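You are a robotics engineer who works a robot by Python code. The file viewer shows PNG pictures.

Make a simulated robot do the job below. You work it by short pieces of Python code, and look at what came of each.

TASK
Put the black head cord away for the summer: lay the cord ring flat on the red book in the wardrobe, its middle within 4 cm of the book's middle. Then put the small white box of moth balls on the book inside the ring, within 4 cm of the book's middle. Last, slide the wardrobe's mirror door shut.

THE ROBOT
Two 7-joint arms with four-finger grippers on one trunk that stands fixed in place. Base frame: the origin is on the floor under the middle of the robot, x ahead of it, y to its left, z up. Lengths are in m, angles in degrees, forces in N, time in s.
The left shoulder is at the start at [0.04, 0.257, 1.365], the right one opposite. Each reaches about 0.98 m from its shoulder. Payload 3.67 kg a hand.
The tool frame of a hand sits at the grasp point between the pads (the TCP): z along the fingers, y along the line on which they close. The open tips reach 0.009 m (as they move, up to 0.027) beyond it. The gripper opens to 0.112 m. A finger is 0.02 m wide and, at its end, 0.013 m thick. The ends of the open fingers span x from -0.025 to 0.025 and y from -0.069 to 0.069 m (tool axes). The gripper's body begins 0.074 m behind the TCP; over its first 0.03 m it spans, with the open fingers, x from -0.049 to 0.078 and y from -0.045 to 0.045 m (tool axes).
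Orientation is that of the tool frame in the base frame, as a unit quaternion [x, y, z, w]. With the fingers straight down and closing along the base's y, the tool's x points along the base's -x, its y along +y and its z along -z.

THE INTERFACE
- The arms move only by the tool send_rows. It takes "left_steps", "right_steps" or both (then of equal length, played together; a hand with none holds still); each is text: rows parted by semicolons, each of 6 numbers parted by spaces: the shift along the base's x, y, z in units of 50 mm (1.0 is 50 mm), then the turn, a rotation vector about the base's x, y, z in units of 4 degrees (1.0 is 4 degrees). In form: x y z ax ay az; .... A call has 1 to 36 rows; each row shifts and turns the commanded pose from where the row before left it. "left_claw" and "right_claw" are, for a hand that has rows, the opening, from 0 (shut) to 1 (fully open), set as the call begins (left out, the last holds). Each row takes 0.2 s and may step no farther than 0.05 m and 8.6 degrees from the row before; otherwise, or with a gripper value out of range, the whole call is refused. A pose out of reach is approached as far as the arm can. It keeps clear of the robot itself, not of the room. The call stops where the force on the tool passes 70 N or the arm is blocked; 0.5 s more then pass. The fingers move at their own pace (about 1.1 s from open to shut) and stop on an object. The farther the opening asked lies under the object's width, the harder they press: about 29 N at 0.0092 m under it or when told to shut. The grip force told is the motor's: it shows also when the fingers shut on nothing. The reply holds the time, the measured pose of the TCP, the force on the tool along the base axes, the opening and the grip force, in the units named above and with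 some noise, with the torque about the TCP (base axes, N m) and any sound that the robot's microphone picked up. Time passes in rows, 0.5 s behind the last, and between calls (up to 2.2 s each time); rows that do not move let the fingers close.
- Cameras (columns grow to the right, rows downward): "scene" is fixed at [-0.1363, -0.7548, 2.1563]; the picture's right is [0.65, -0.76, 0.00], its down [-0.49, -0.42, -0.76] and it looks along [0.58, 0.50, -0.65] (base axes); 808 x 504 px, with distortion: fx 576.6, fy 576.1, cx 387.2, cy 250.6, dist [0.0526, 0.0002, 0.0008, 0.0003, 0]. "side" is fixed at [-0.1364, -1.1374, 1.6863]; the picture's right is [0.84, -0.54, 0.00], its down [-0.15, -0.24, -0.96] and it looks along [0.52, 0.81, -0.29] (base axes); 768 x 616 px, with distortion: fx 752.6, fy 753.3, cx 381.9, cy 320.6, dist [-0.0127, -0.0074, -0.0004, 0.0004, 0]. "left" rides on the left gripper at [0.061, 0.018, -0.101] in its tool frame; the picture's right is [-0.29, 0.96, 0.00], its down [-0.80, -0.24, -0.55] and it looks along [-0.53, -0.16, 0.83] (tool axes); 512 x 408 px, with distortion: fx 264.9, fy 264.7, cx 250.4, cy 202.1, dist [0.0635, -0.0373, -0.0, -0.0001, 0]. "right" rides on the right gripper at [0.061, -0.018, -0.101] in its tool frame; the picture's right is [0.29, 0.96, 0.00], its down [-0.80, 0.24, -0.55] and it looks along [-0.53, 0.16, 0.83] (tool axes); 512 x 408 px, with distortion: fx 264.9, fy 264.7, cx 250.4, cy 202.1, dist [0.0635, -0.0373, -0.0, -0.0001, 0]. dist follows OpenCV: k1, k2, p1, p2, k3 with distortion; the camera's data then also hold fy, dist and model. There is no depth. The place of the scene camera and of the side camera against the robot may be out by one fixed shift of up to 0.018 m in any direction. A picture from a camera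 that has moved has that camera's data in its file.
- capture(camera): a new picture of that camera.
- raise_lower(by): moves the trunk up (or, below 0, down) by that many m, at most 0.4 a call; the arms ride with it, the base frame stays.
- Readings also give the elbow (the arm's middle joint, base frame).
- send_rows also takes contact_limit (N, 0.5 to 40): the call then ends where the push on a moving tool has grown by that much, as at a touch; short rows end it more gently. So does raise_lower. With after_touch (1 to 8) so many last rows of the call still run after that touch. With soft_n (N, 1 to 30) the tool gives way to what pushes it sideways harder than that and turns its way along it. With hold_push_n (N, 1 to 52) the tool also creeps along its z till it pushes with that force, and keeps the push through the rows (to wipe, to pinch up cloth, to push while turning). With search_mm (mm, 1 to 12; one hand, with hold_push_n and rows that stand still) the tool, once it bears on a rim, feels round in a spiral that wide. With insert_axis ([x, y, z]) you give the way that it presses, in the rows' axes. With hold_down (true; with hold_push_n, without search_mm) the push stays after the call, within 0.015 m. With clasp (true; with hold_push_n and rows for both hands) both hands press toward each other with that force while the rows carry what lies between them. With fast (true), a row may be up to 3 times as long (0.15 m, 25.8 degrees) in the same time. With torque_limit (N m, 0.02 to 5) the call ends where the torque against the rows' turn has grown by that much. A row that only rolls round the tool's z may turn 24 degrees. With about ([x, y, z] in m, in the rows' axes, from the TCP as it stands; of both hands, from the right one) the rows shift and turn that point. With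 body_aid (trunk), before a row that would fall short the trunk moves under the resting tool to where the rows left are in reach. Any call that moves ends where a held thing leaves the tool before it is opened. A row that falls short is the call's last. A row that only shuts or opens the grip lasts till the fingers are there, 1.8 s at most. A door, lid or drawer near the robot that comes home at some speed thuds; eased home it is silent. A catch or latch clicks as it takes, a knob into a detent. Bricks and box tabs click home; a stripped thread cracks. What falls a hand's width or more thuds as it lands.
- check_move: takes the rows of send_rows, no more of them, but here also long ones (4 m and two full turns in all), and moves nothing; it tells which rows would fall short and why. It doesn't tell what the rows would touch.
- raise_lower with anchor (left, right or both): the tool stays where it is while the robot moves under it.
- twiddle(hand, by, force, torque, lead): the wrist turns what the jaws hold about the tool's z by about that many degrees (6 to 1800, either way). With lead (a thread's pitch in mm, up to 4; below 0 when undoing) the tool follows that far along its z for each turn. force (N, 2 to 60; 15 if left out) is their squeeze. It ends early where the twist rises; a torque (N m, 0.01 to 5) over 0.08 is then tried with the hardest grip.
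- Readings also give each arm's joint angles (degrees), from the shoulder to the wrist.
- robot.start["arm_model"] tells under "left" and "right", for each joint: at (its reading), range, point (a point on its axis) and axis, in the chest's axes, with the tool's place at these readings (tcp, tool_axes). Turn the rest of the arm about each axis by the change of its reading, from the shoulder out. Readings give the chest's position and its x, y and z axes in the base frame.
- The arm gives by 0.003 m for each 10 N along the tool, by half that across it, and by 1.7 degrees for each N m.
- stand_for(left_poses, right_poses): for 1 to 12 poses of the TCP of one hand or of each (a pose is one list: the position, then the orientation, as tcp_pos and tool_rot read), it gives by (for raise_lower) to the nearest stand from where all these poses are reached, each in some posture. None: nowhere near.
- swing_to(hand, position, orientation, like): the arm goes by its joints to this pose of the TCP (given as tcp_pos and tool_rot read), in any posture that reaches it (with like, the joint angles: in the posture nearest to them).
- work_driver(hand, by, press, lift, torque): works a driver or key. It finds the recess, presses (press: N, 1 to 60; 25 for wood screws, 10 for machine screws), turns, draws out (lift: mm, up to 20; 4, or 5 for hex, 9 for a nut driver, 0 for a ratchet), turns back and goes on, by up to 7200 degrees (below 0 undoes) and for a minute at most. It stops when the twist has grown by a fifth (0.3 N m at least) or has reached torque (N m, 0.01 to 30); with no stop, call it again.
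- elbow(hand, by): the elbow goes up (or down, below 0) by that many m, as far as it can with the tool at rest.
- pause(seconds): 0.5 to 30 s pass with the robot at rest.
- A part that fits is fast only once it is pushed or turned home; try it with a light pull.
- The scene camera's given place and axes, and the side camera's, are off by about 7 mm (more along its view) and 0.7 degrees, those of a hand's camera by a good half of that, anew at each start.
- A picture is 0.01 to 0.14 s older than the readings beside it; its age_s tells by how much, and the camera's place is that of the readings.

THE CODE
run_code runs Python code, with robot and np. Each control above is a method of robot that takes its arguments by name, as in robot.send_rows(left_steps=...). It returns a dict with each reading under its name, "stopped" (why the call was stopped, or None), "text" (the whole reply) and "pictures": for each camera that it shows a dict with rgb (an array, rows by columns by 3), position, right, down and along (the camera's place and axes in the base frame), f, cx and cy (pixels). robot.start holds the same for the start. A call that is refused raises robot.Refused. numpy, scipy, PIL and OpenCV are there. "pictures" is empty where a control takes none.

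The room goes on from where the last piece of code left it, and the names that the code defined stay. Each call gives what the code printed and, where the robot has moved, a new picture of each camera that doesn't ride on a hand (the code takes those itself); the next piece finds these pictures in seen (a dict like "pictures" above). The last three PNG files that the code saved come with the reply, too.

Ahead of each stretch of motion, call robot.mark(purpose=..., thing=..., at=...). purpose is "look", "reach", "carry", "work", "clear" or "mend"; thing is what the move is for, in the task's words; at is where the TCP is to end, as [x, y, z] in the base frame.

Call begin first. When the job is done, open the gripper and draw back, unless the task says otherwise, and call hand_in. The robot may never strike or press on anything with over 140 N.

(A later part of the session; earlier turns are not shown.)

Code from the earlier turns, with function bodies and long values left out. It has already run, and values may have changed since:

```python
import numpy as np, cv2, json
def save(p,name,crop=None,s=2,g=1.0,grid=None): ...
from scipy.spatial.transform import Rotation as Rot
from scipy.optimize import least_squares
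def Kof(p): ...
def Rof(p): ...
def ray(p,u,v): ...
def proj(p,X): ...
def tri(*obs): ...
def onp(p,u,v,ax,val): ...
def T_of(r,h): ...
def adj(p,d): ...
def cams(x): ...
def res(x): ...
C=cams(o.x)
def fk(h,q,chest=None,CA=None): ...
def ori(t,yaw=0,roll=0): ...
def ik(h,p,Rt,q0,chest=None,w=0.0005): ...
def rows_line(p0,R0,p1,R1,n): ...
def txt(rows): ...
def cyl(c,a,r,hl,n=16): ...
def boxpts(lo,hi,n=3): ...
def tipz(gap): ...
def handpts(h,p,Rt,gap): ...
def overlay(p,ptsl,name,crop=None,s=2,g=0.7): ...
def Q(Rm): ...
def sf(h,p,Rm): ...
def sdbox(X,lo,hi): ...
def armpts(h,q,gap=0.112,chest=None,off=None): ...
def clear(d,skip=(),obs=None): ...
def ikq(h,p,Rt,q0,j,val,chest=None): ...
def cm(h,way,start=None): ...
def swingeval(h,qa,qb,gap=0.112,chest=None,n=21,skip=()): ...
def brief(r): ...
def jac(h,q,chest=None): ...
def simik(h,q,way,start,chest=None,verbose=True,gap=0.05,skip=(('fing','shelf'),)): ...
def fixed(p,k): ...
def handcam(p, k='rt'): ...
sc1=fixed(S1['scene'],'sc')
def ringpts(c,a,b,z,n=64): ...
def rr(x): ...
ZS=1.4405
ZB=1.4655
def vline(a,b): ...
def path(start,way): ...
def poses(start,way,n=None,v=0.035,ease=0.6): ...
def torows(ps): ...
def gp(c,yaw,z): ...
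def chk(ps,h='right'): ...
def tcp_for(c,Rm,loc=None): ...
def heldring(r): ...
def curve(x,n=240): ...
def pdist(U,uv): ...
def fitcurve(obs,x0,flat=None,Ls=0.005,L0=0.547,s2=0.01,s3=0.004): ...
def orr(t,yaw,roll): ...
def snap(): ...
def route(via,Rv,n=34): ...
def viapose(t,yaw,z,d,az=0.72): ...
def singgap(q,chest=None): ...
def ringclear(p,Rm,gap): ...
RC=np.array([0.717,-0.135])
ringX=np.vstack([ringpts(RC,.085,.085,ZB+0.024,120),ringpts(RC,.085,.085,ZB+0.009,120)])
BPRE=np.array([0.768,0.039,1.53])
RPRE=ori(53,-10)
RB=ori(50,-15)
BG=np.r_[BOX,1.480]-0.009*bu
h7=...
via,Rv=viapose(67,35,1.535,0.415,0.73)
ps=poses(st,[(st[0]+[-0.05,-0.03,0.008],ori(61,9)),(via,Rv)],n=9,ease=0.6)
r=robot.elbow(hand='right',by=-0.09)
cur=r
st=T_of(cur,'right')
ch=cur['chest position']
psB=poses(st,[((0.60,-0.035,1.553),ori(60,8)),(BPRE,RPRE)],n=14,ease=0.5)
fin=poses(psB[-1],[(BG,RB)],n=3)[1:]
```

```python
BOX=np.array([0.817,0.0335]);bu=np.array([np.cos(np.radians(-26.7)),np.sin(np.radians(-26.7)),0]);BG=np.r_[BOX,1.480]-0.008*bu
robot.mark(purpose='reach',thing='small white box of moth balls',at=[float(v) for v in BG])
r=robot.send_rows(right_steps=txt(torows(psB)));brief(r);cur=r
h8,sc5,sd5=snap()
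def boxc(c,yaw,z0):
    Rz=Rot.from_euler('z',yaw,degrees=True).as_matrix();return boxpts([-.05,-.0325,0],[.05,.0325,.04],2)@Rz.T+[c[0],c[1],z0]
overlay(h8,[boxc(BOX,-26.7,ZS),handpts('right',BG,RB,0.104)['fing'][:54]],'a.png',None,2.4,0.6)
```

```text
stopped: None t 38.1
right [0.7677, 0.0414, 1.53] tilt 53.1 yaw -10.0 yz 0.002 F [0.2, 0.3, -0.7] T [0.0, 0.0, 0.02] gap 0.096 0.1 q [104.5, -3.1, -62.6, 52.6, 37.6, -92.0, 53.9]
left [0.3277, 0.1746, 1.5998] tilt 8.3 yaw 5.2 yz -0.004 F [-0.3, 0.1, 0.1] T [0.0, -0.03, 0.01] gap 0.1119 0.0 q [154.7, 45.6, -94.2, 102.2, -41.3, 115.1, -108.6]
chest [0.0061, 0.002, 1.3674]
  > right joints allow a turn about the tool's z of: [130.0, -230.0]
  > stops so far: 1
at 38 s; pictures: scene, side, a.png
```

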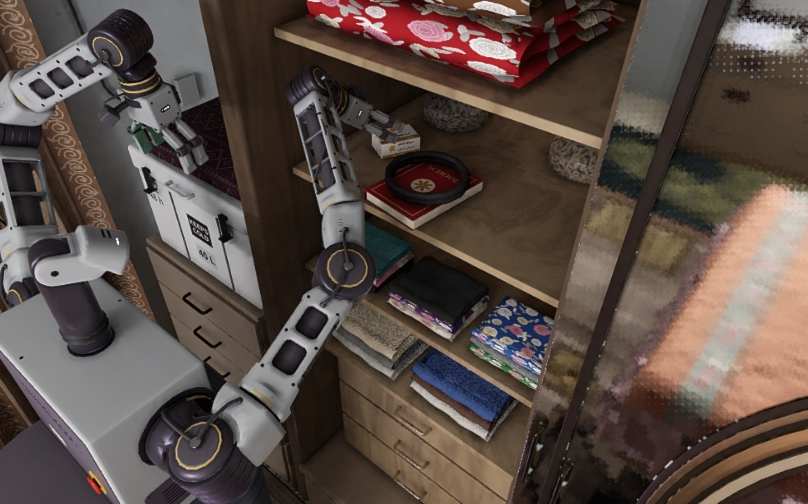

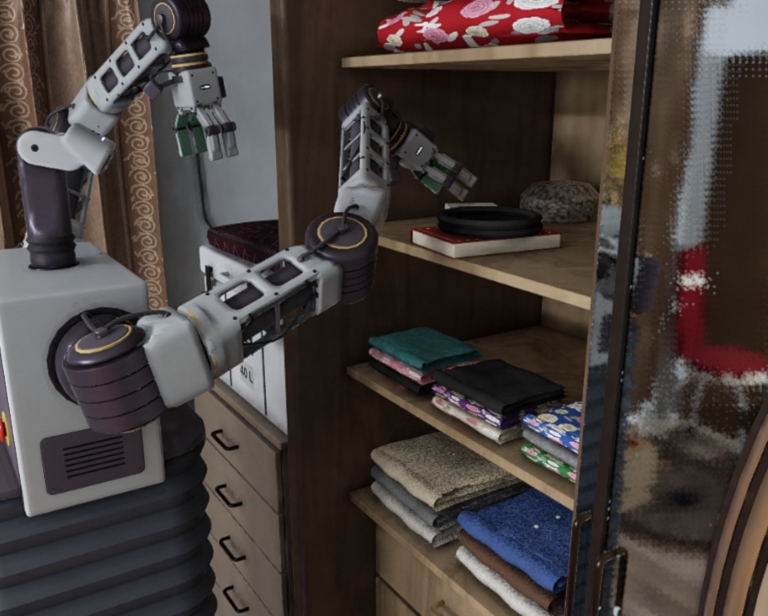

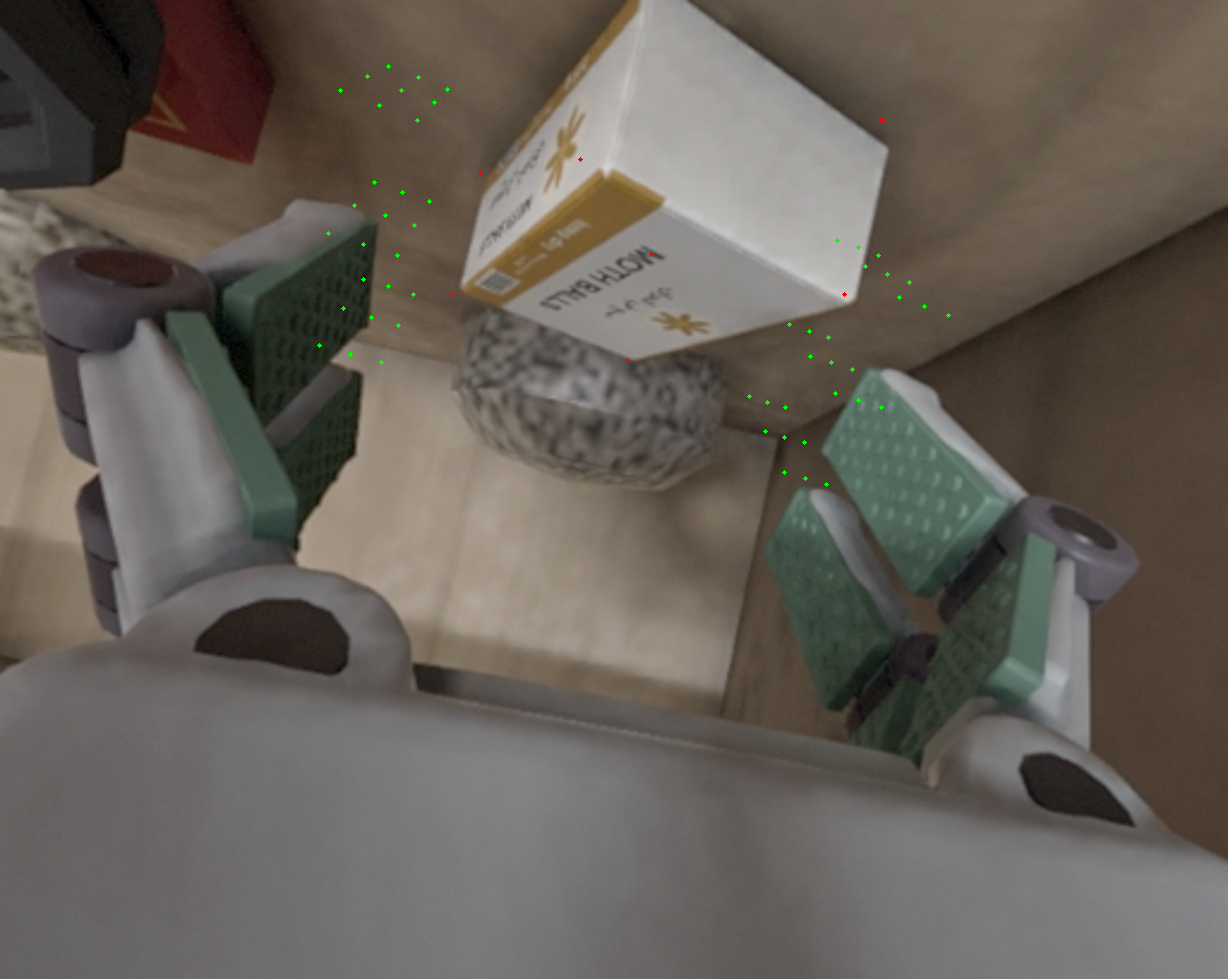

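```python
ob=[((-.05,-.0325,.04),(253.3,71)),((-.05,.0325,0),(369.2,62.2)),((-.05,.0325,.04),(356.7,123.8)),((.05,-.0325,.04),(192.5,119.6)),((.05,.0325,.04),(262,148.8)),((.05,-.0325,0),(201.7,72.5))]
def fb(x):
    Rz=Rot.from_euler('z',x[3],degrees=True).as_matrix();return np.concatenate([proj(h8,Rz@np.array(a)+x[:3])[0]-uv for a,uv in ob])
o=least_squares(fb,[*BOX,ZS,-26.7]);print(o.x,np.round(o.fun,1))
BOX=0.7*o.x[:2]+0.3*BOX;BG=np.r_[BOX,1.4815]-0.008*bu;print(BG)
st=T_of(cur,'right')
ps=poses(st,[(BG,RB)],n=4,ease=0.5)
simik('right',cur['right_joint angles'],[(p,Rm,1) for p,Rm in ps[1:]],st,chest=cur['chest position'],gap=0.104)
print([ringclear(p,Rm,0.104) for p,Rm in ps],chk(ps))
```

```text
[  0.8229   0.0365   1.4384 -29.3426] [ 2.3  1.  -0.2 -5.1 -2.6  2.  -1.2  2.2 -0.7  0.6  1.6 -0.2]
[0.814  0.0392 1.4815]
   [0.7771 0.0409 1.5201] [104.  -4. -63.  49.  38. -91.  54.] err 0.000 elbow [ 0.3751 -0.1969  1.4643] (0.031, 'wrist', 'side')
   [0.7909 0.0403 1.5057] [104.  -7. -63.  44.  37. -89.  54.] err 0.000 elbow [ 0.3732 -0.1841  1.4628] (0.028, 'fing', 'book')
   [0.8046 0.0396 1.4914] [104.  -9. -64.  38.  37. -87.  53.] err 0.000 elbow [ 0.3696 -0.1681  1.4624] (0.024, 'wrist', 'side')
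   [0.814  0.0392 1.4815] [105. -12. -64.  33.  37. -86.  53.] err 0.000 elbow [ 0.3654 -0.1543  1.4633] (0.022, 'fing', 'book')
[{'fing': 0.028, 'body': 0.082, 'cam': 0.091}, {'fing': 0.028, 'body': 0.076, 'cam': 0.086}, {'fing': 0.025, 'body': 0.069, 'cam': 0.08}, {'fing': 0.027, 'body': 0.065, 'cam': 0.076}, {'fing': 0.029, 'body': 0.064, 'cam': 0.074}] every row is in reach
at 38 s; pictures: scene, side
```

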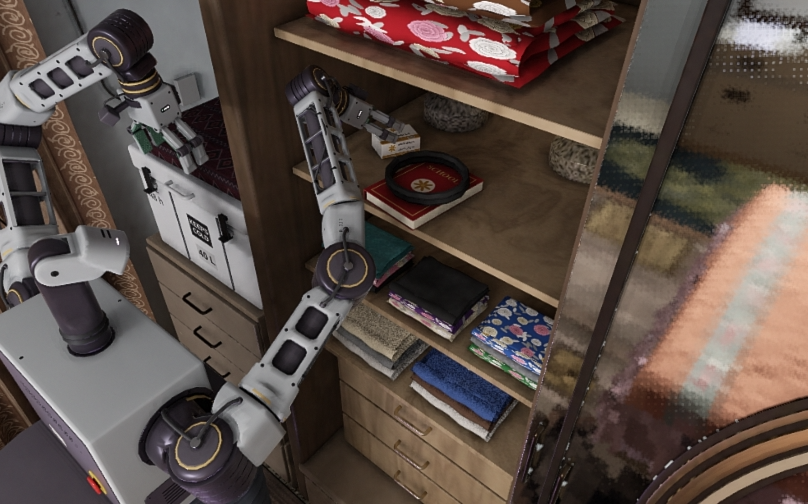

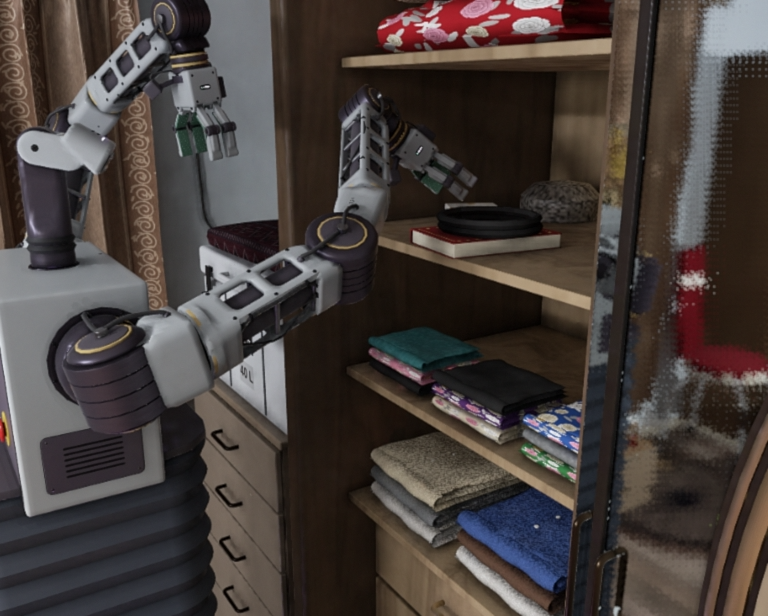

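```python
robot.mark(purpose='reach',thing='small white box of moth balls',at=[float(v) for v in BG])
r=robot.send_rows(right_steps=txt(torows(ps)),right_claw=0.93);brief(r);cur=r
if r['stopped'] is None and np.linalg.norm(r['right_wrist_force'])<4:
    r=robot.send_rows(right_steps='0 0 0 0 0 0',right_claw=0.52);brief(r);cur=r
h9,sc5,sd5=snap()
save(h9,'a.png',None,2.4,0.6,20);save(sc5,'b.png',(300,80,500,240),5.5,0.6,10);save(sd5,'c.png',(370,120,570,270),5.5,0.6,10)
```

```text
stopped: None t 39.9
right [0.8128, 0.0405, 1.4819] tilt 49.9 yaw -15.1 yz -0.006 F [-0.3, 0.5, -0.2] T [-0.03, 0.0, -0.01] gap 0.1039 0.1 q [104.6, -11.8, -63.5, 33.0, 35.8, -85.7, 52.4]
left [0.3277, 0.1747, 1.5999] tilt 8.4 yaw 5.2 yz -0.003 F [0.2, -0.1, 0.2] T [-0.01, -0.01, -0.03] gap 0.1119 0.1 q [154.7, 45.5, -94.2, 102.2, -41.3, 115.1, -108.6]
chest [0.0061, 0.0022, 1.3674]
  > right joints allow a turn about the tool's z of: [120.0, -230.0]
  > stops so far: 1
stopped: None t 40.9
right [0.8131, 0.0391, 1.4831] tilt 49.9 yaw -15.1 yz -0.001 F [-1.7, -0.4, 1.6] T [0.09, -0.03, 0.01] gap 0.0687 29.0 q [104.7, -11.8, -63.3, 32.9, 35.8, -85.7, 52.4]
left [0.3273, 0.1743, 1.6] tilt 8.4 yaw 5.2 yz -0.001 F [0.9, 1.0, 0.2] T [0.01, -0.01, -0.04] gap 0.1119 0.0 q [154.7, 45.5, -94.2, 102.2, -41.4, 115.1, -108.6]
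chest [0.0054, 0.0011, 1.3668]
  > right joints allow a turn about the tool's z of: [120.0, -230.0]
  > stops so far: 1
at 41 s; pictures: scene, side, a.png, b.png, c.png
```

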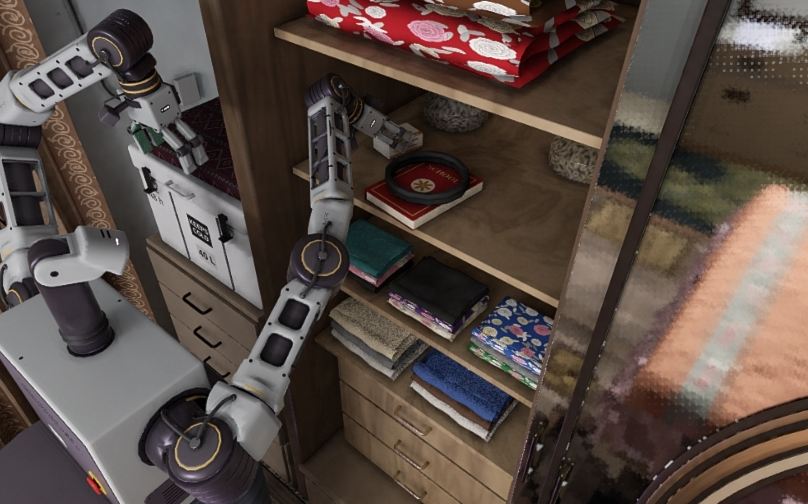

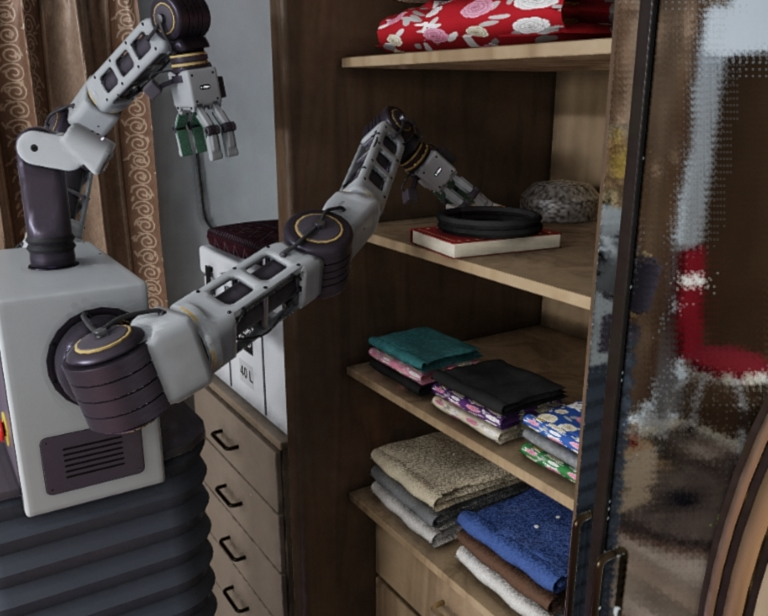

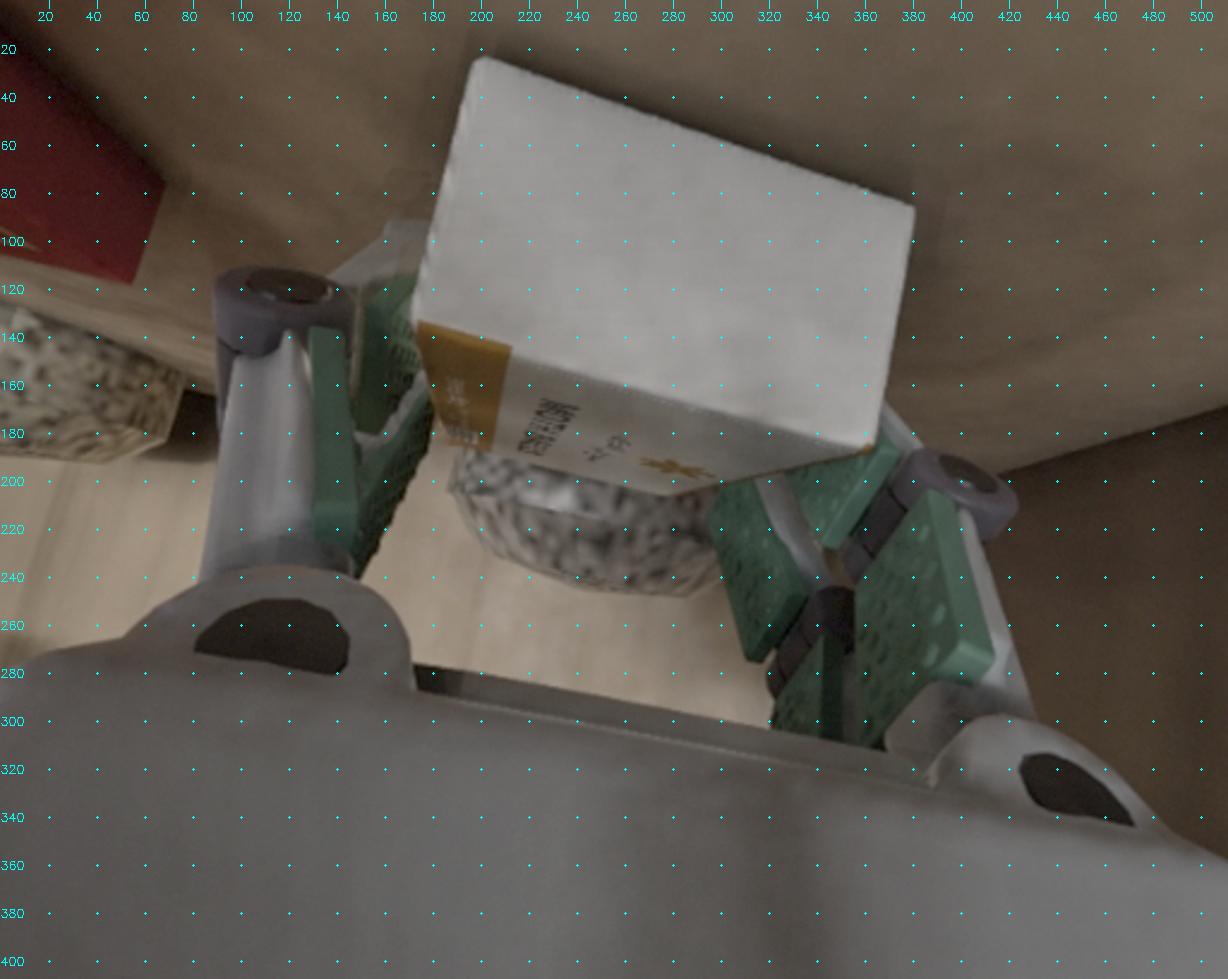

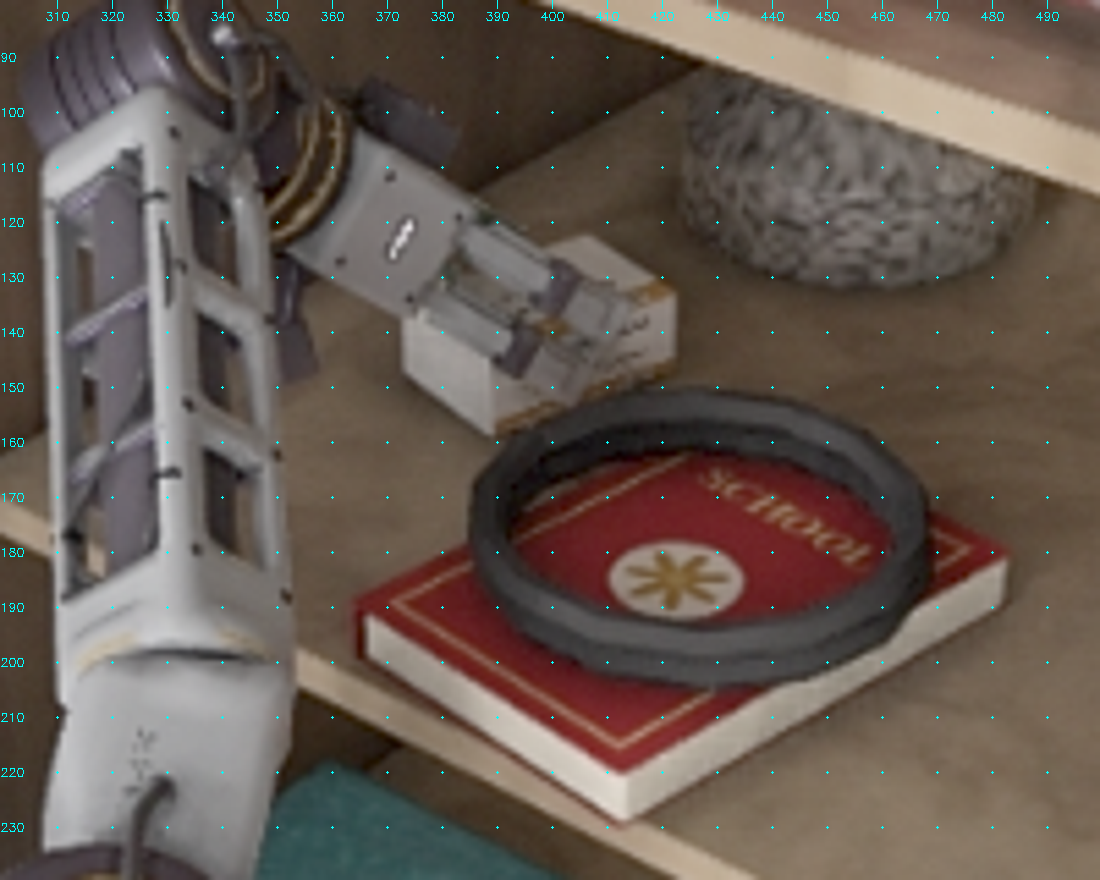

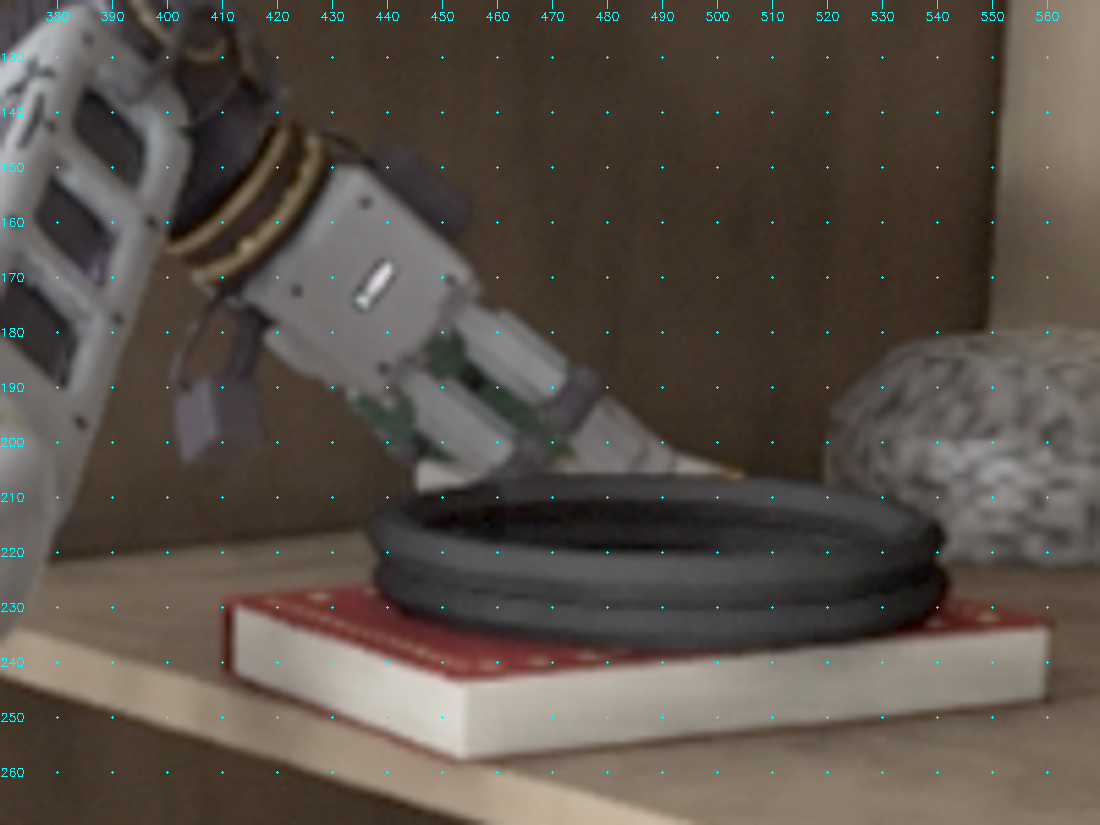

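```python
ob=[((-.05,-.034,0),(199,22)),((-.05,.034,0),(381,86)),((-.05,-.034,.04),(172,133)),((-.05,.034,.04),(364,186)),((.05,.034,.04),(276,206)),((.05,-.034,.04),(184,184))]
def fb(x):
    Rz=Rot.from_euler('z',x[3],degrees=True).as_matrix();return np.concatenate([proj(h9,Rz@np.array(a)+x[:3])[0]-uv for a,uv in ob])
o=least_squares(fb,[*BOX,ZS,-16]);print(o.x,np.round(o.fun,1))
st=T_of(cur,'right')
boxT=st[1].T@(np.r_[o.x[:2],ZS]-st[0])
Rz=Rot.from_euler('z',o.x[3],degrees=True).as_matrix()
boxL=(boxpts([-.05,-.034,0],[.05,.034,.04],7)@Rz.T+np.r_[o.x[:2],ZS]-st[0])@st[1]
RP=ori(50,-7);BPL=tcp_for((0.714,-0.136,ZB),RP,boxT);print(BPL)
BAB=BPL+[-0.002,0,0.047]
way=[(st[0]+[-0.012,-0.002,0.022],ori(52,-14)),((0.765,0.022,1.548),ori(57,-11)),((0.725,-0.04,1.561),ori(56,-8)),(BAB,RP)]
ps=poses(st,way,n=10,ease=0.6)
dn=poses(ps[-1],[(BPL,RP)],n=3)[1:]
simik('right',cur['right_joint angles'],[(p,Rm,1) for p,Rm in ps[1:]+dn],st,chest=cur['chest position'],gap=0.069)
for p,Rm in ps+dn:
    B=p+boxL@Rm.T;print(round(B[:,2].min(),3),round(float(np.linalg.norm(B[:,None]-ringX[None],axis=2).min()-0.008),3),ringclear(p,Rm,0.069))
print(ringclear(BPL,RP,0.087),chk(ps+dn))
```

```text
[  0.8329   0.0349   1.4365 -16.3058] [ 2.1 -2.  -0.5 -1.  -0.6  1.8 -2.1  1.8  1.6 -0.1  0.4 -1.2]
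[ 0.6937 -0.1346  1.5081]
   [0.8064 0.0382 1.4963] [105. -10. -63.  36.  36. -87.  53.] err 0.000 elbow [ 0.3663 -0.1629  1.4648] (0.024, 'wrist', 'side')
   [0.7944 0.0354 1.5151] [105.  -7. -63.  43.  35. -89.  54.] err 0.000 elbow [ 0.3708 -0.1818  1.4654] (0.029, 'wrist', 'side')
   [0.7766 0.0285 1.5384] [105.  -3. -63.  52.  35. -91.  54.] err 0.000 elbow [ 0.3754 -0.2081  1.4657] (0.024, 'wrist', 'upper')
   [0.7576 0.0154 1.5515] [104.   2. -62.  60.  36. -94.  54.] err 0.000 elbow [ 0.3785 -0.2346  1.4638] (0.017, 'wrist', 'upper')
   [ 0.7388 -0.0126  1.5587] [103.   7. -60.  68.  38. -96.  54.] err 0.000 elbow [ 0.3804 -0.2699  1.4579] (0.017, 'wrist', 'upper')
   [ 0.7232 -0.044   1.561 ] [102.  12. -59.  75.  40. -99.  53.] err 0.000 elbow [ 0.3793 -0.3028  1.4504] (0.024, 'wrist', 'upper')
   [ 0.7109 -0.0724  1.5607] [ 101.   17.  -57.   80.   42. -101.   52.] err 0.000 elbow [ 0.3761 -0.3283  1.4442] (0.028, 'wrist', 'upper')
   [ 0.7015 -0.0985  1.5595] [ 100.   20.  -55.   82.   44. -102.   50.] err 0.000 elbow [ 0.3721 -0.3486  1.4394] (0.03, 'wrist', 'upper')
   [ 0.6952 -0.12    1.5573] [  99.   22.  -54.   84.   46. -104.   49.] err 0.000 elbow [ 0.3683 -0.3638  1.4355] (0.031, 'wrist', 'upper')
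   [ 0.6917 -0.1346  1.5551] [  99.   24.  -53.   85.   47. -104.   48.] err 0.000 elbow [ 0.3654 -0.3734  1.4328] (0.031, 'wrist', 'upper')
   [ 0.6923 -0.1346  1.5415] [  97.   25.  -53.   87.   47. -104.   49.] err 0.000 elbow [ 0.3654 -0.378   1.4243] (0.038, 'wrist', 'upper')
   [ 0.6931 -0.1346  1.5216] [  95.   26.  -54.   89.   46. -103.   50.] err 0.000 elbow [ 0.365  -0.3845  1.412 ] (0.022, 'fing', 'book')
   [ 0.6937 -0.1346  1.5081] [  94.   27.  -54.   90.   46. -103.   51.] err 0.000 elbow [ 0.3644 -0.3887  1.4038] (0.008, 'fing', 'book')
1.44 0.069 {'fing': 0.047, 'body': 0.065, 'cam': 0.075}
1.453 0.066 {'fing': 0.044, 'body': 0.066, 'cam': 0.076}
1.471 0.059 {'fing': 0.039, 'body': 0.069, 'cam': 0.079}
1.493 0.048 {'fing': 0.038, 'body': 0.076, 'cam': 0.081}
1.505 0.034 {'fing': 0.03, 'body': 0.079, 'cam': 0.081}
1.513 0.017 {'fing': 0.028, 'body': 0.078, 'cam': 0.075}
1.515 0.018 {'fing': 0.039, 'body': 0.077, 'cam': 0.071}
1.516 0.018 {'fing': 0.031, 'body': 0.078, 'cam': 0.072}
1.515 0.018 {'fing': 0.028, 'body': 0.079, 'cam': 0.076}
1.514 0.02 {'fing': 0.032, 'body': 0.08, 'cam': 0.08}
1.512 0.022 {'fing': 0.035, 'body': 0.08, 'cam': 0.081}
1.499 0.014 {'fing': 0.027, 'body': 0.067, 'cam': 0.071}
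1.479 0.013 {'fing': 0.015, 'body': 0.047, 'cam': 0.059}
1.465 0.014 {'fing': 0.003, 'body': 0.035, 'cam': 0.049}
{'fing': 0.003, 'body': 0.035, 'cam': 0.049} every row is in reach
at 41 s; pictures: scene, side
```

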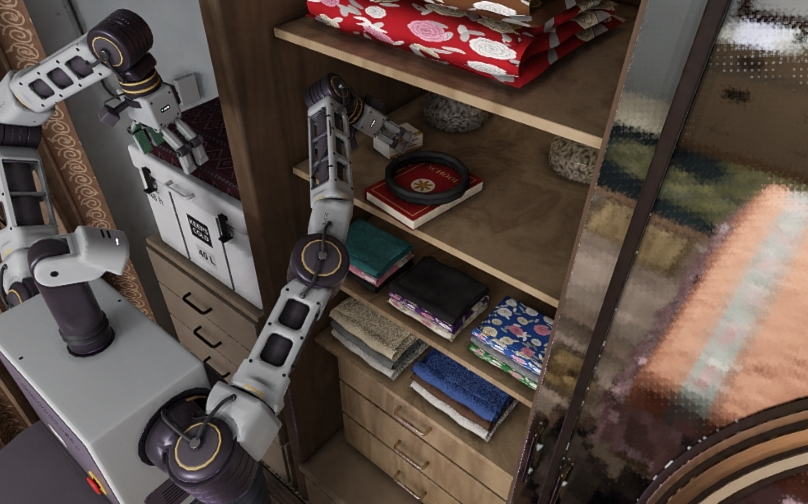

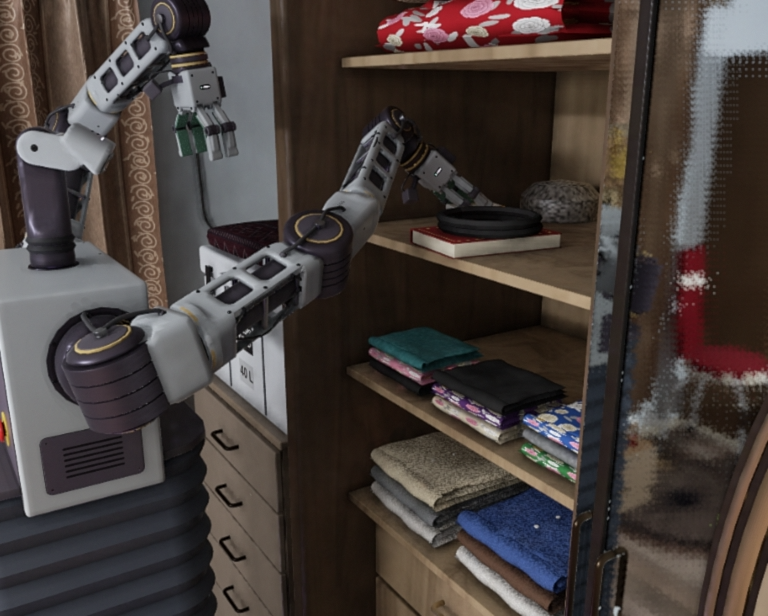

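```python
c0=onp(sc5,389,158.5,2,ZS);c1_=onp(sc5,422.5,132.5,2,1.481);print(c0,c1_)
bcen=np.array([0.829,0.034])
boxT=st[1].T@(np.r_[bcen,ZS]-st[0])
boxL=(boxpts([-.05,-.033,0],[.05,.033,.04],7)@Rz.T+np.r_[bcen,ZS]-st[0])@st[1]
BPL=tcp_for((0.719,-0.1355,ZB),RP,boxT);print(BPL,ringclear(BPL,RP,0.069),ringclear(BPL,RP,0.085))
BAB=BPL+[-0.002,0,0.043]
way=[(st[0]+[-0.012,-0.002,0.022],ori(52,-14)),((0.765,0.022,1.547),ori(58,-11)),((0.725,-0.04,1.560),ori(57,-8)),(BAB,RP)]
ps=poses(st,way,n=10,ease=0.6)
simik('right',cur['right_joint angles'],[(p,Rm,1) for p,Rm in ps[1:]],st,chest=cur['chest position'],gap=0.069)
robot.mark(purpose='carry',thing='small white box of moth balls',at=[float(v) for v in BPL])
r=robot.send_rows(right_steps=txt(torows(ps)));brief(r);cur=r
h10,sc6,sd6=snap()
p,Rm=T_of(cur,'right');Bc=p+boxL[[0,6,42,48,294,300,336,342]]@Rm.T
Y=[ringpts(RC,.085,.085,ZB+0.024),Bc]
overlay(h10,Y,'a.png',None,2.2,0.6);overlay(sc6,Y,'b.png',(340,100,520,240),6,0.6);overlay(sd6,Y,'c.png',(390,130,590,270),6,0.6)
```

```text
[0.7718 0.0153 1.4405] [ 0.863  -0.0128  1.481 ]
[ 0.7024 -0.1327  1.5081] {'fing': 0.008, 'body': 0.032, 'cam': 0.044} {'fing': 0.004, 'body': 0.032, 'cam': 0.044}
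   [0.8065 0.0382 1.4961] [105. -10. -63.  36.  36. -87.  53.] err 0.000 elbow [ 0.3662 -0.1624  1.4649] (0.024, 'wrist', 'side')
   [0.7948 0.0355 1.5144] [105.  -7. -63.  43.  35. -89.  54.] err 0.000 elbow [ 0.371  -0.1819  1.465 ] (0.028, 'wrist', 'side')
   [0.777  0.0288 1.5371] [104.  -2. -63.  53.  34. -91.  55.] err 0.000 elbow [ 0.3762 -0.21    1.4639] (0.027, 'wrist', 'upper')
   [0.7581 0.016  1.5503] [104.   2. -63.  61.  35. -93.  55.] err 0.000 elbow [ 0.3793 -0.2367  1.4617] (0.021, 'wrist', 'upper')
   [ 0.739  -0.0109  1.5574] [103.   7. -61.  69.  37. -96.  54.] err 0.000 elbow [ 0.3808 -0.2712  1.4561] (0.022, 'wrist', 'upper')
   [ 0.7242 -0.0419  1.56  ] [102.  13. -59.  76.  39. -98.  53.] err 0.000 elbow [ 0.3795 -0.3035  1.449 ] (0.028, 'wrist', 'upper')
   [ 0.7141 -0.0701  1.5594] [ 101.   17.  -57.   80.   41. -100.   52.] err 0.000 elbow [ 0.3764 -0.3281  1.4431] (0.03, 'wrist', 'upper')
   [ 0.7066 -0.0962  1.5573] [ 100.   20.  -56.   82.   43. -101.   50.] err 0.000 elbow [ 0.3726 -0.3474  1.4385] (0.03, 'wrist', 'upper')
   [ 0.7023 -0.1179  1.5541] [  99.   22.  -54.   83.   45. -102.   49.] err 0.000 elbow [ 0.3691 -0.3616  1.4349] (0.027, 'wrist', 'upper')
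   [ 0.7004 -0.1327  1.5511] [  99.   24.  -54.   84.   47. -103.   48.] err 0.000 elbow [ 0.3666 -0.3705  1.4323] (0.025, 'wrist', 'upper')
stopped: None t 43.4
right [0.7028, -0.1377, 1.5514] tilt 50.2 yaw -7.3 yz -0.002 F [-0.4, 0.3, -0.8] T [0.02, 0.02, 0.01] gap 0.0687 29.4 q [99.0, 24.8, -55.0, 84.2, 47.6, -102.2, 48.6]
left [0.328, 0.1733, 1.5996] tilt 8.1 yaw 5.0 yz -0.004 F [0.5, -0.3, -0.6] T [0.05, -0.02, 0.0] gap 0.1119 0.0 q [154.6, 45.8, -94.2, 102.6, -41.4, 114.9, -108.6]
chest [0.0055, -0.0002, 1.3695]
  > right joints allow a turn about the tool's z of: [170.0, -230.0]
  > stops so far: 1
at 43 s; pictures: scene, side, a.png, b.png, c.png
```

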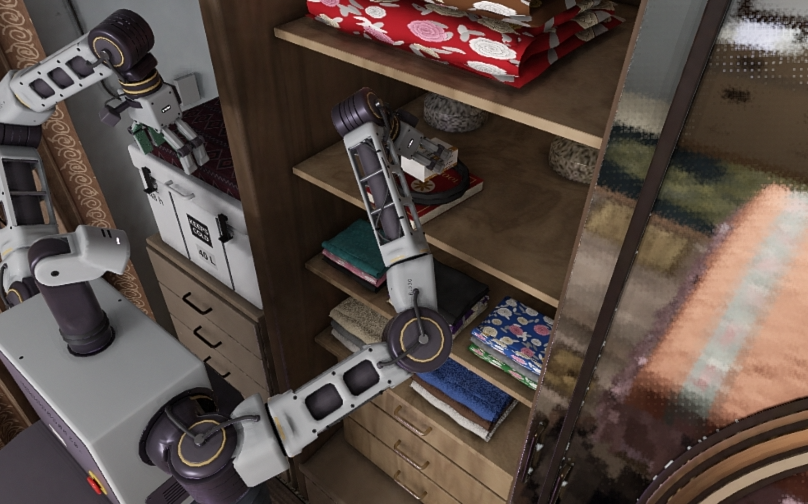

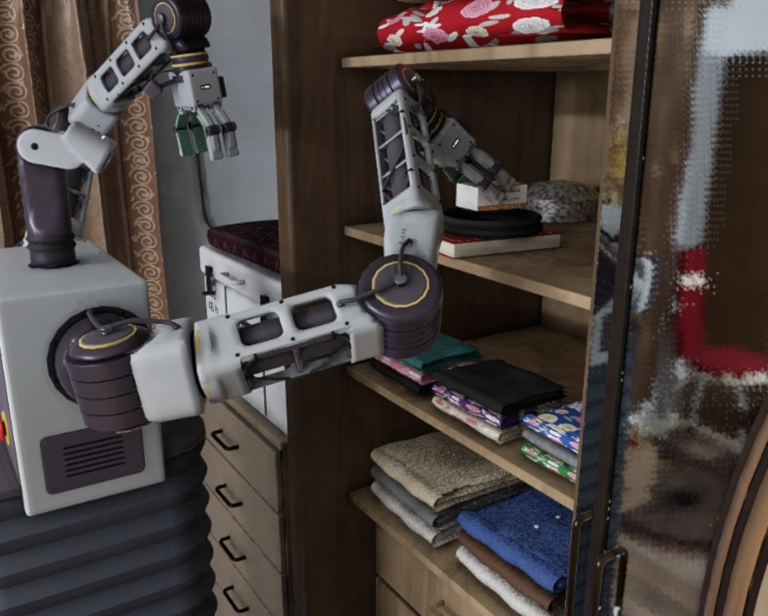

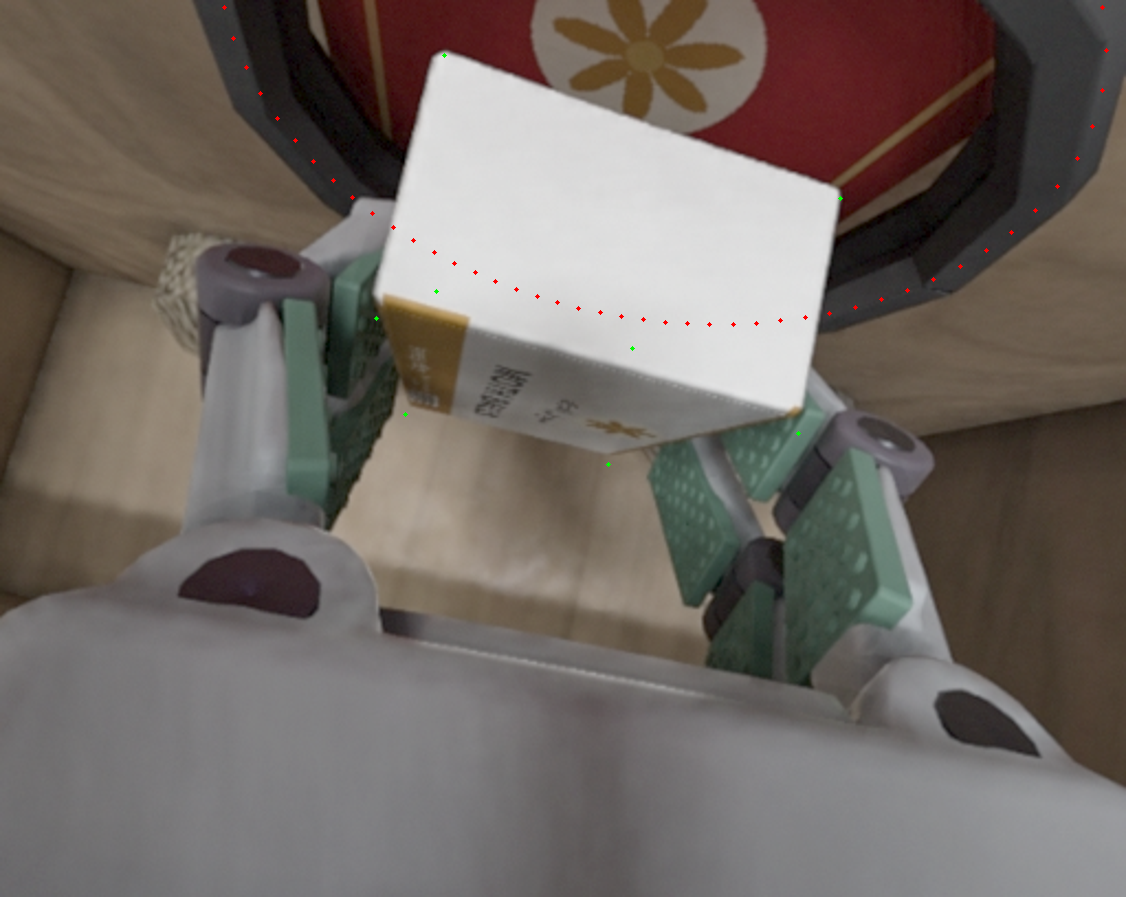

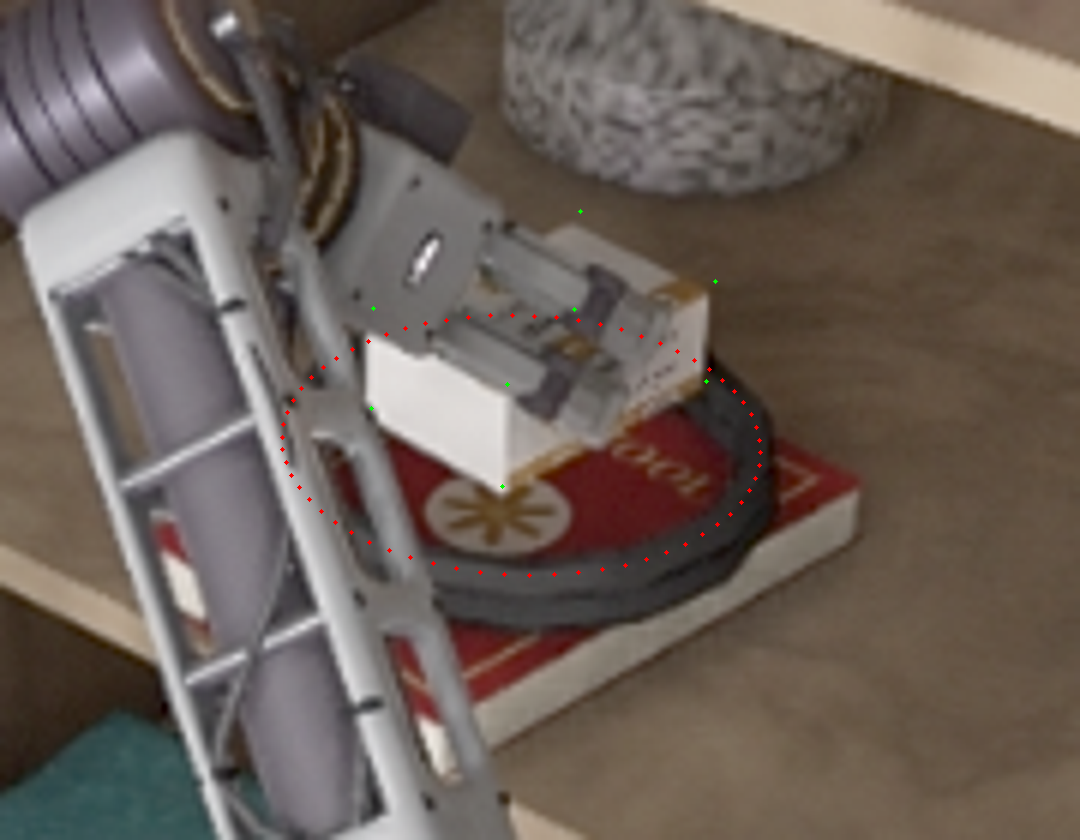

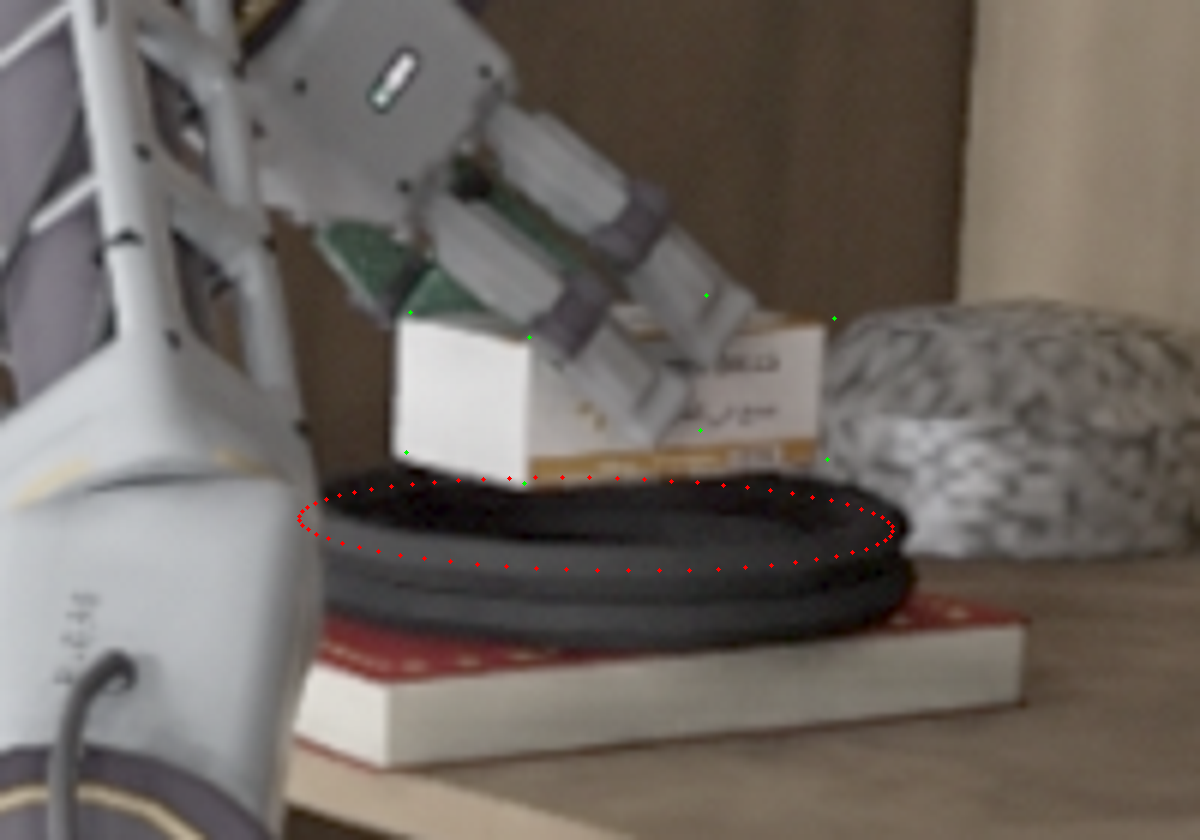

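```python
st=T_of(cur,'right')
tgt=np.array([0.702,-0.134,1.505])
ps=poses(st,[(tgt,RP)],n=5,ease=0.5)
robot.mark(purpose='carry',thing='small white box of moth balls',at=[0.702,-0.134,1.508])
r=robot.send_rows(right_steps=txt(torows(ps)),contact_limit=4);brief(r);cur=r
h11,sc7,sd7=snap()
save(h11,'a.png',None,2.2,0.6);save(sc7,'b.png',(340,100,520,240),6,0.6);save(sd7,'c.png',(390,130,590,270),6,0.6)
```

```text
stopped: stopped in row 5 (right hand): the force on the tool changed by as much as was asked; the commanded pose now lies on the row's line, as far along as the tool got t 46.0
right [0.6987, -0.1312, 1.5092] tilt 50.0 yaw -7.2 yz 0.006 F [1.5, -0.2, -0.7] T [-0.02, 0.04, 0.01] gap 0.0687 29.2 q [94.4, 26.7, -55.2, 89.7, 46.2, -101.4, 51.8]
left [0.3275, 0.1727, 1.5986] tilt 8.3 yaw 5.2 yz -0.004 F [0.0, 0.7, -0.4] T [0.01, -0.03, 0.03] gap 0.1119 0.1 q [154.6, 45.8, -94.2, 102.6, -41.4, 114.9, -108.6]
chest [0.0055, 0.0003, 1.3694]
  > right joints allow a turn about the tool's z of: [160.0, -230.0]
  > stops so far: 1
  > stopped in row 5 (right hand): the force on the tool changed by as much as was asked; the commanded pose now lies on the row's line, as far along as the tool got
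at 46 s; pictures: scene, side, a.png, b.png, c.png
```

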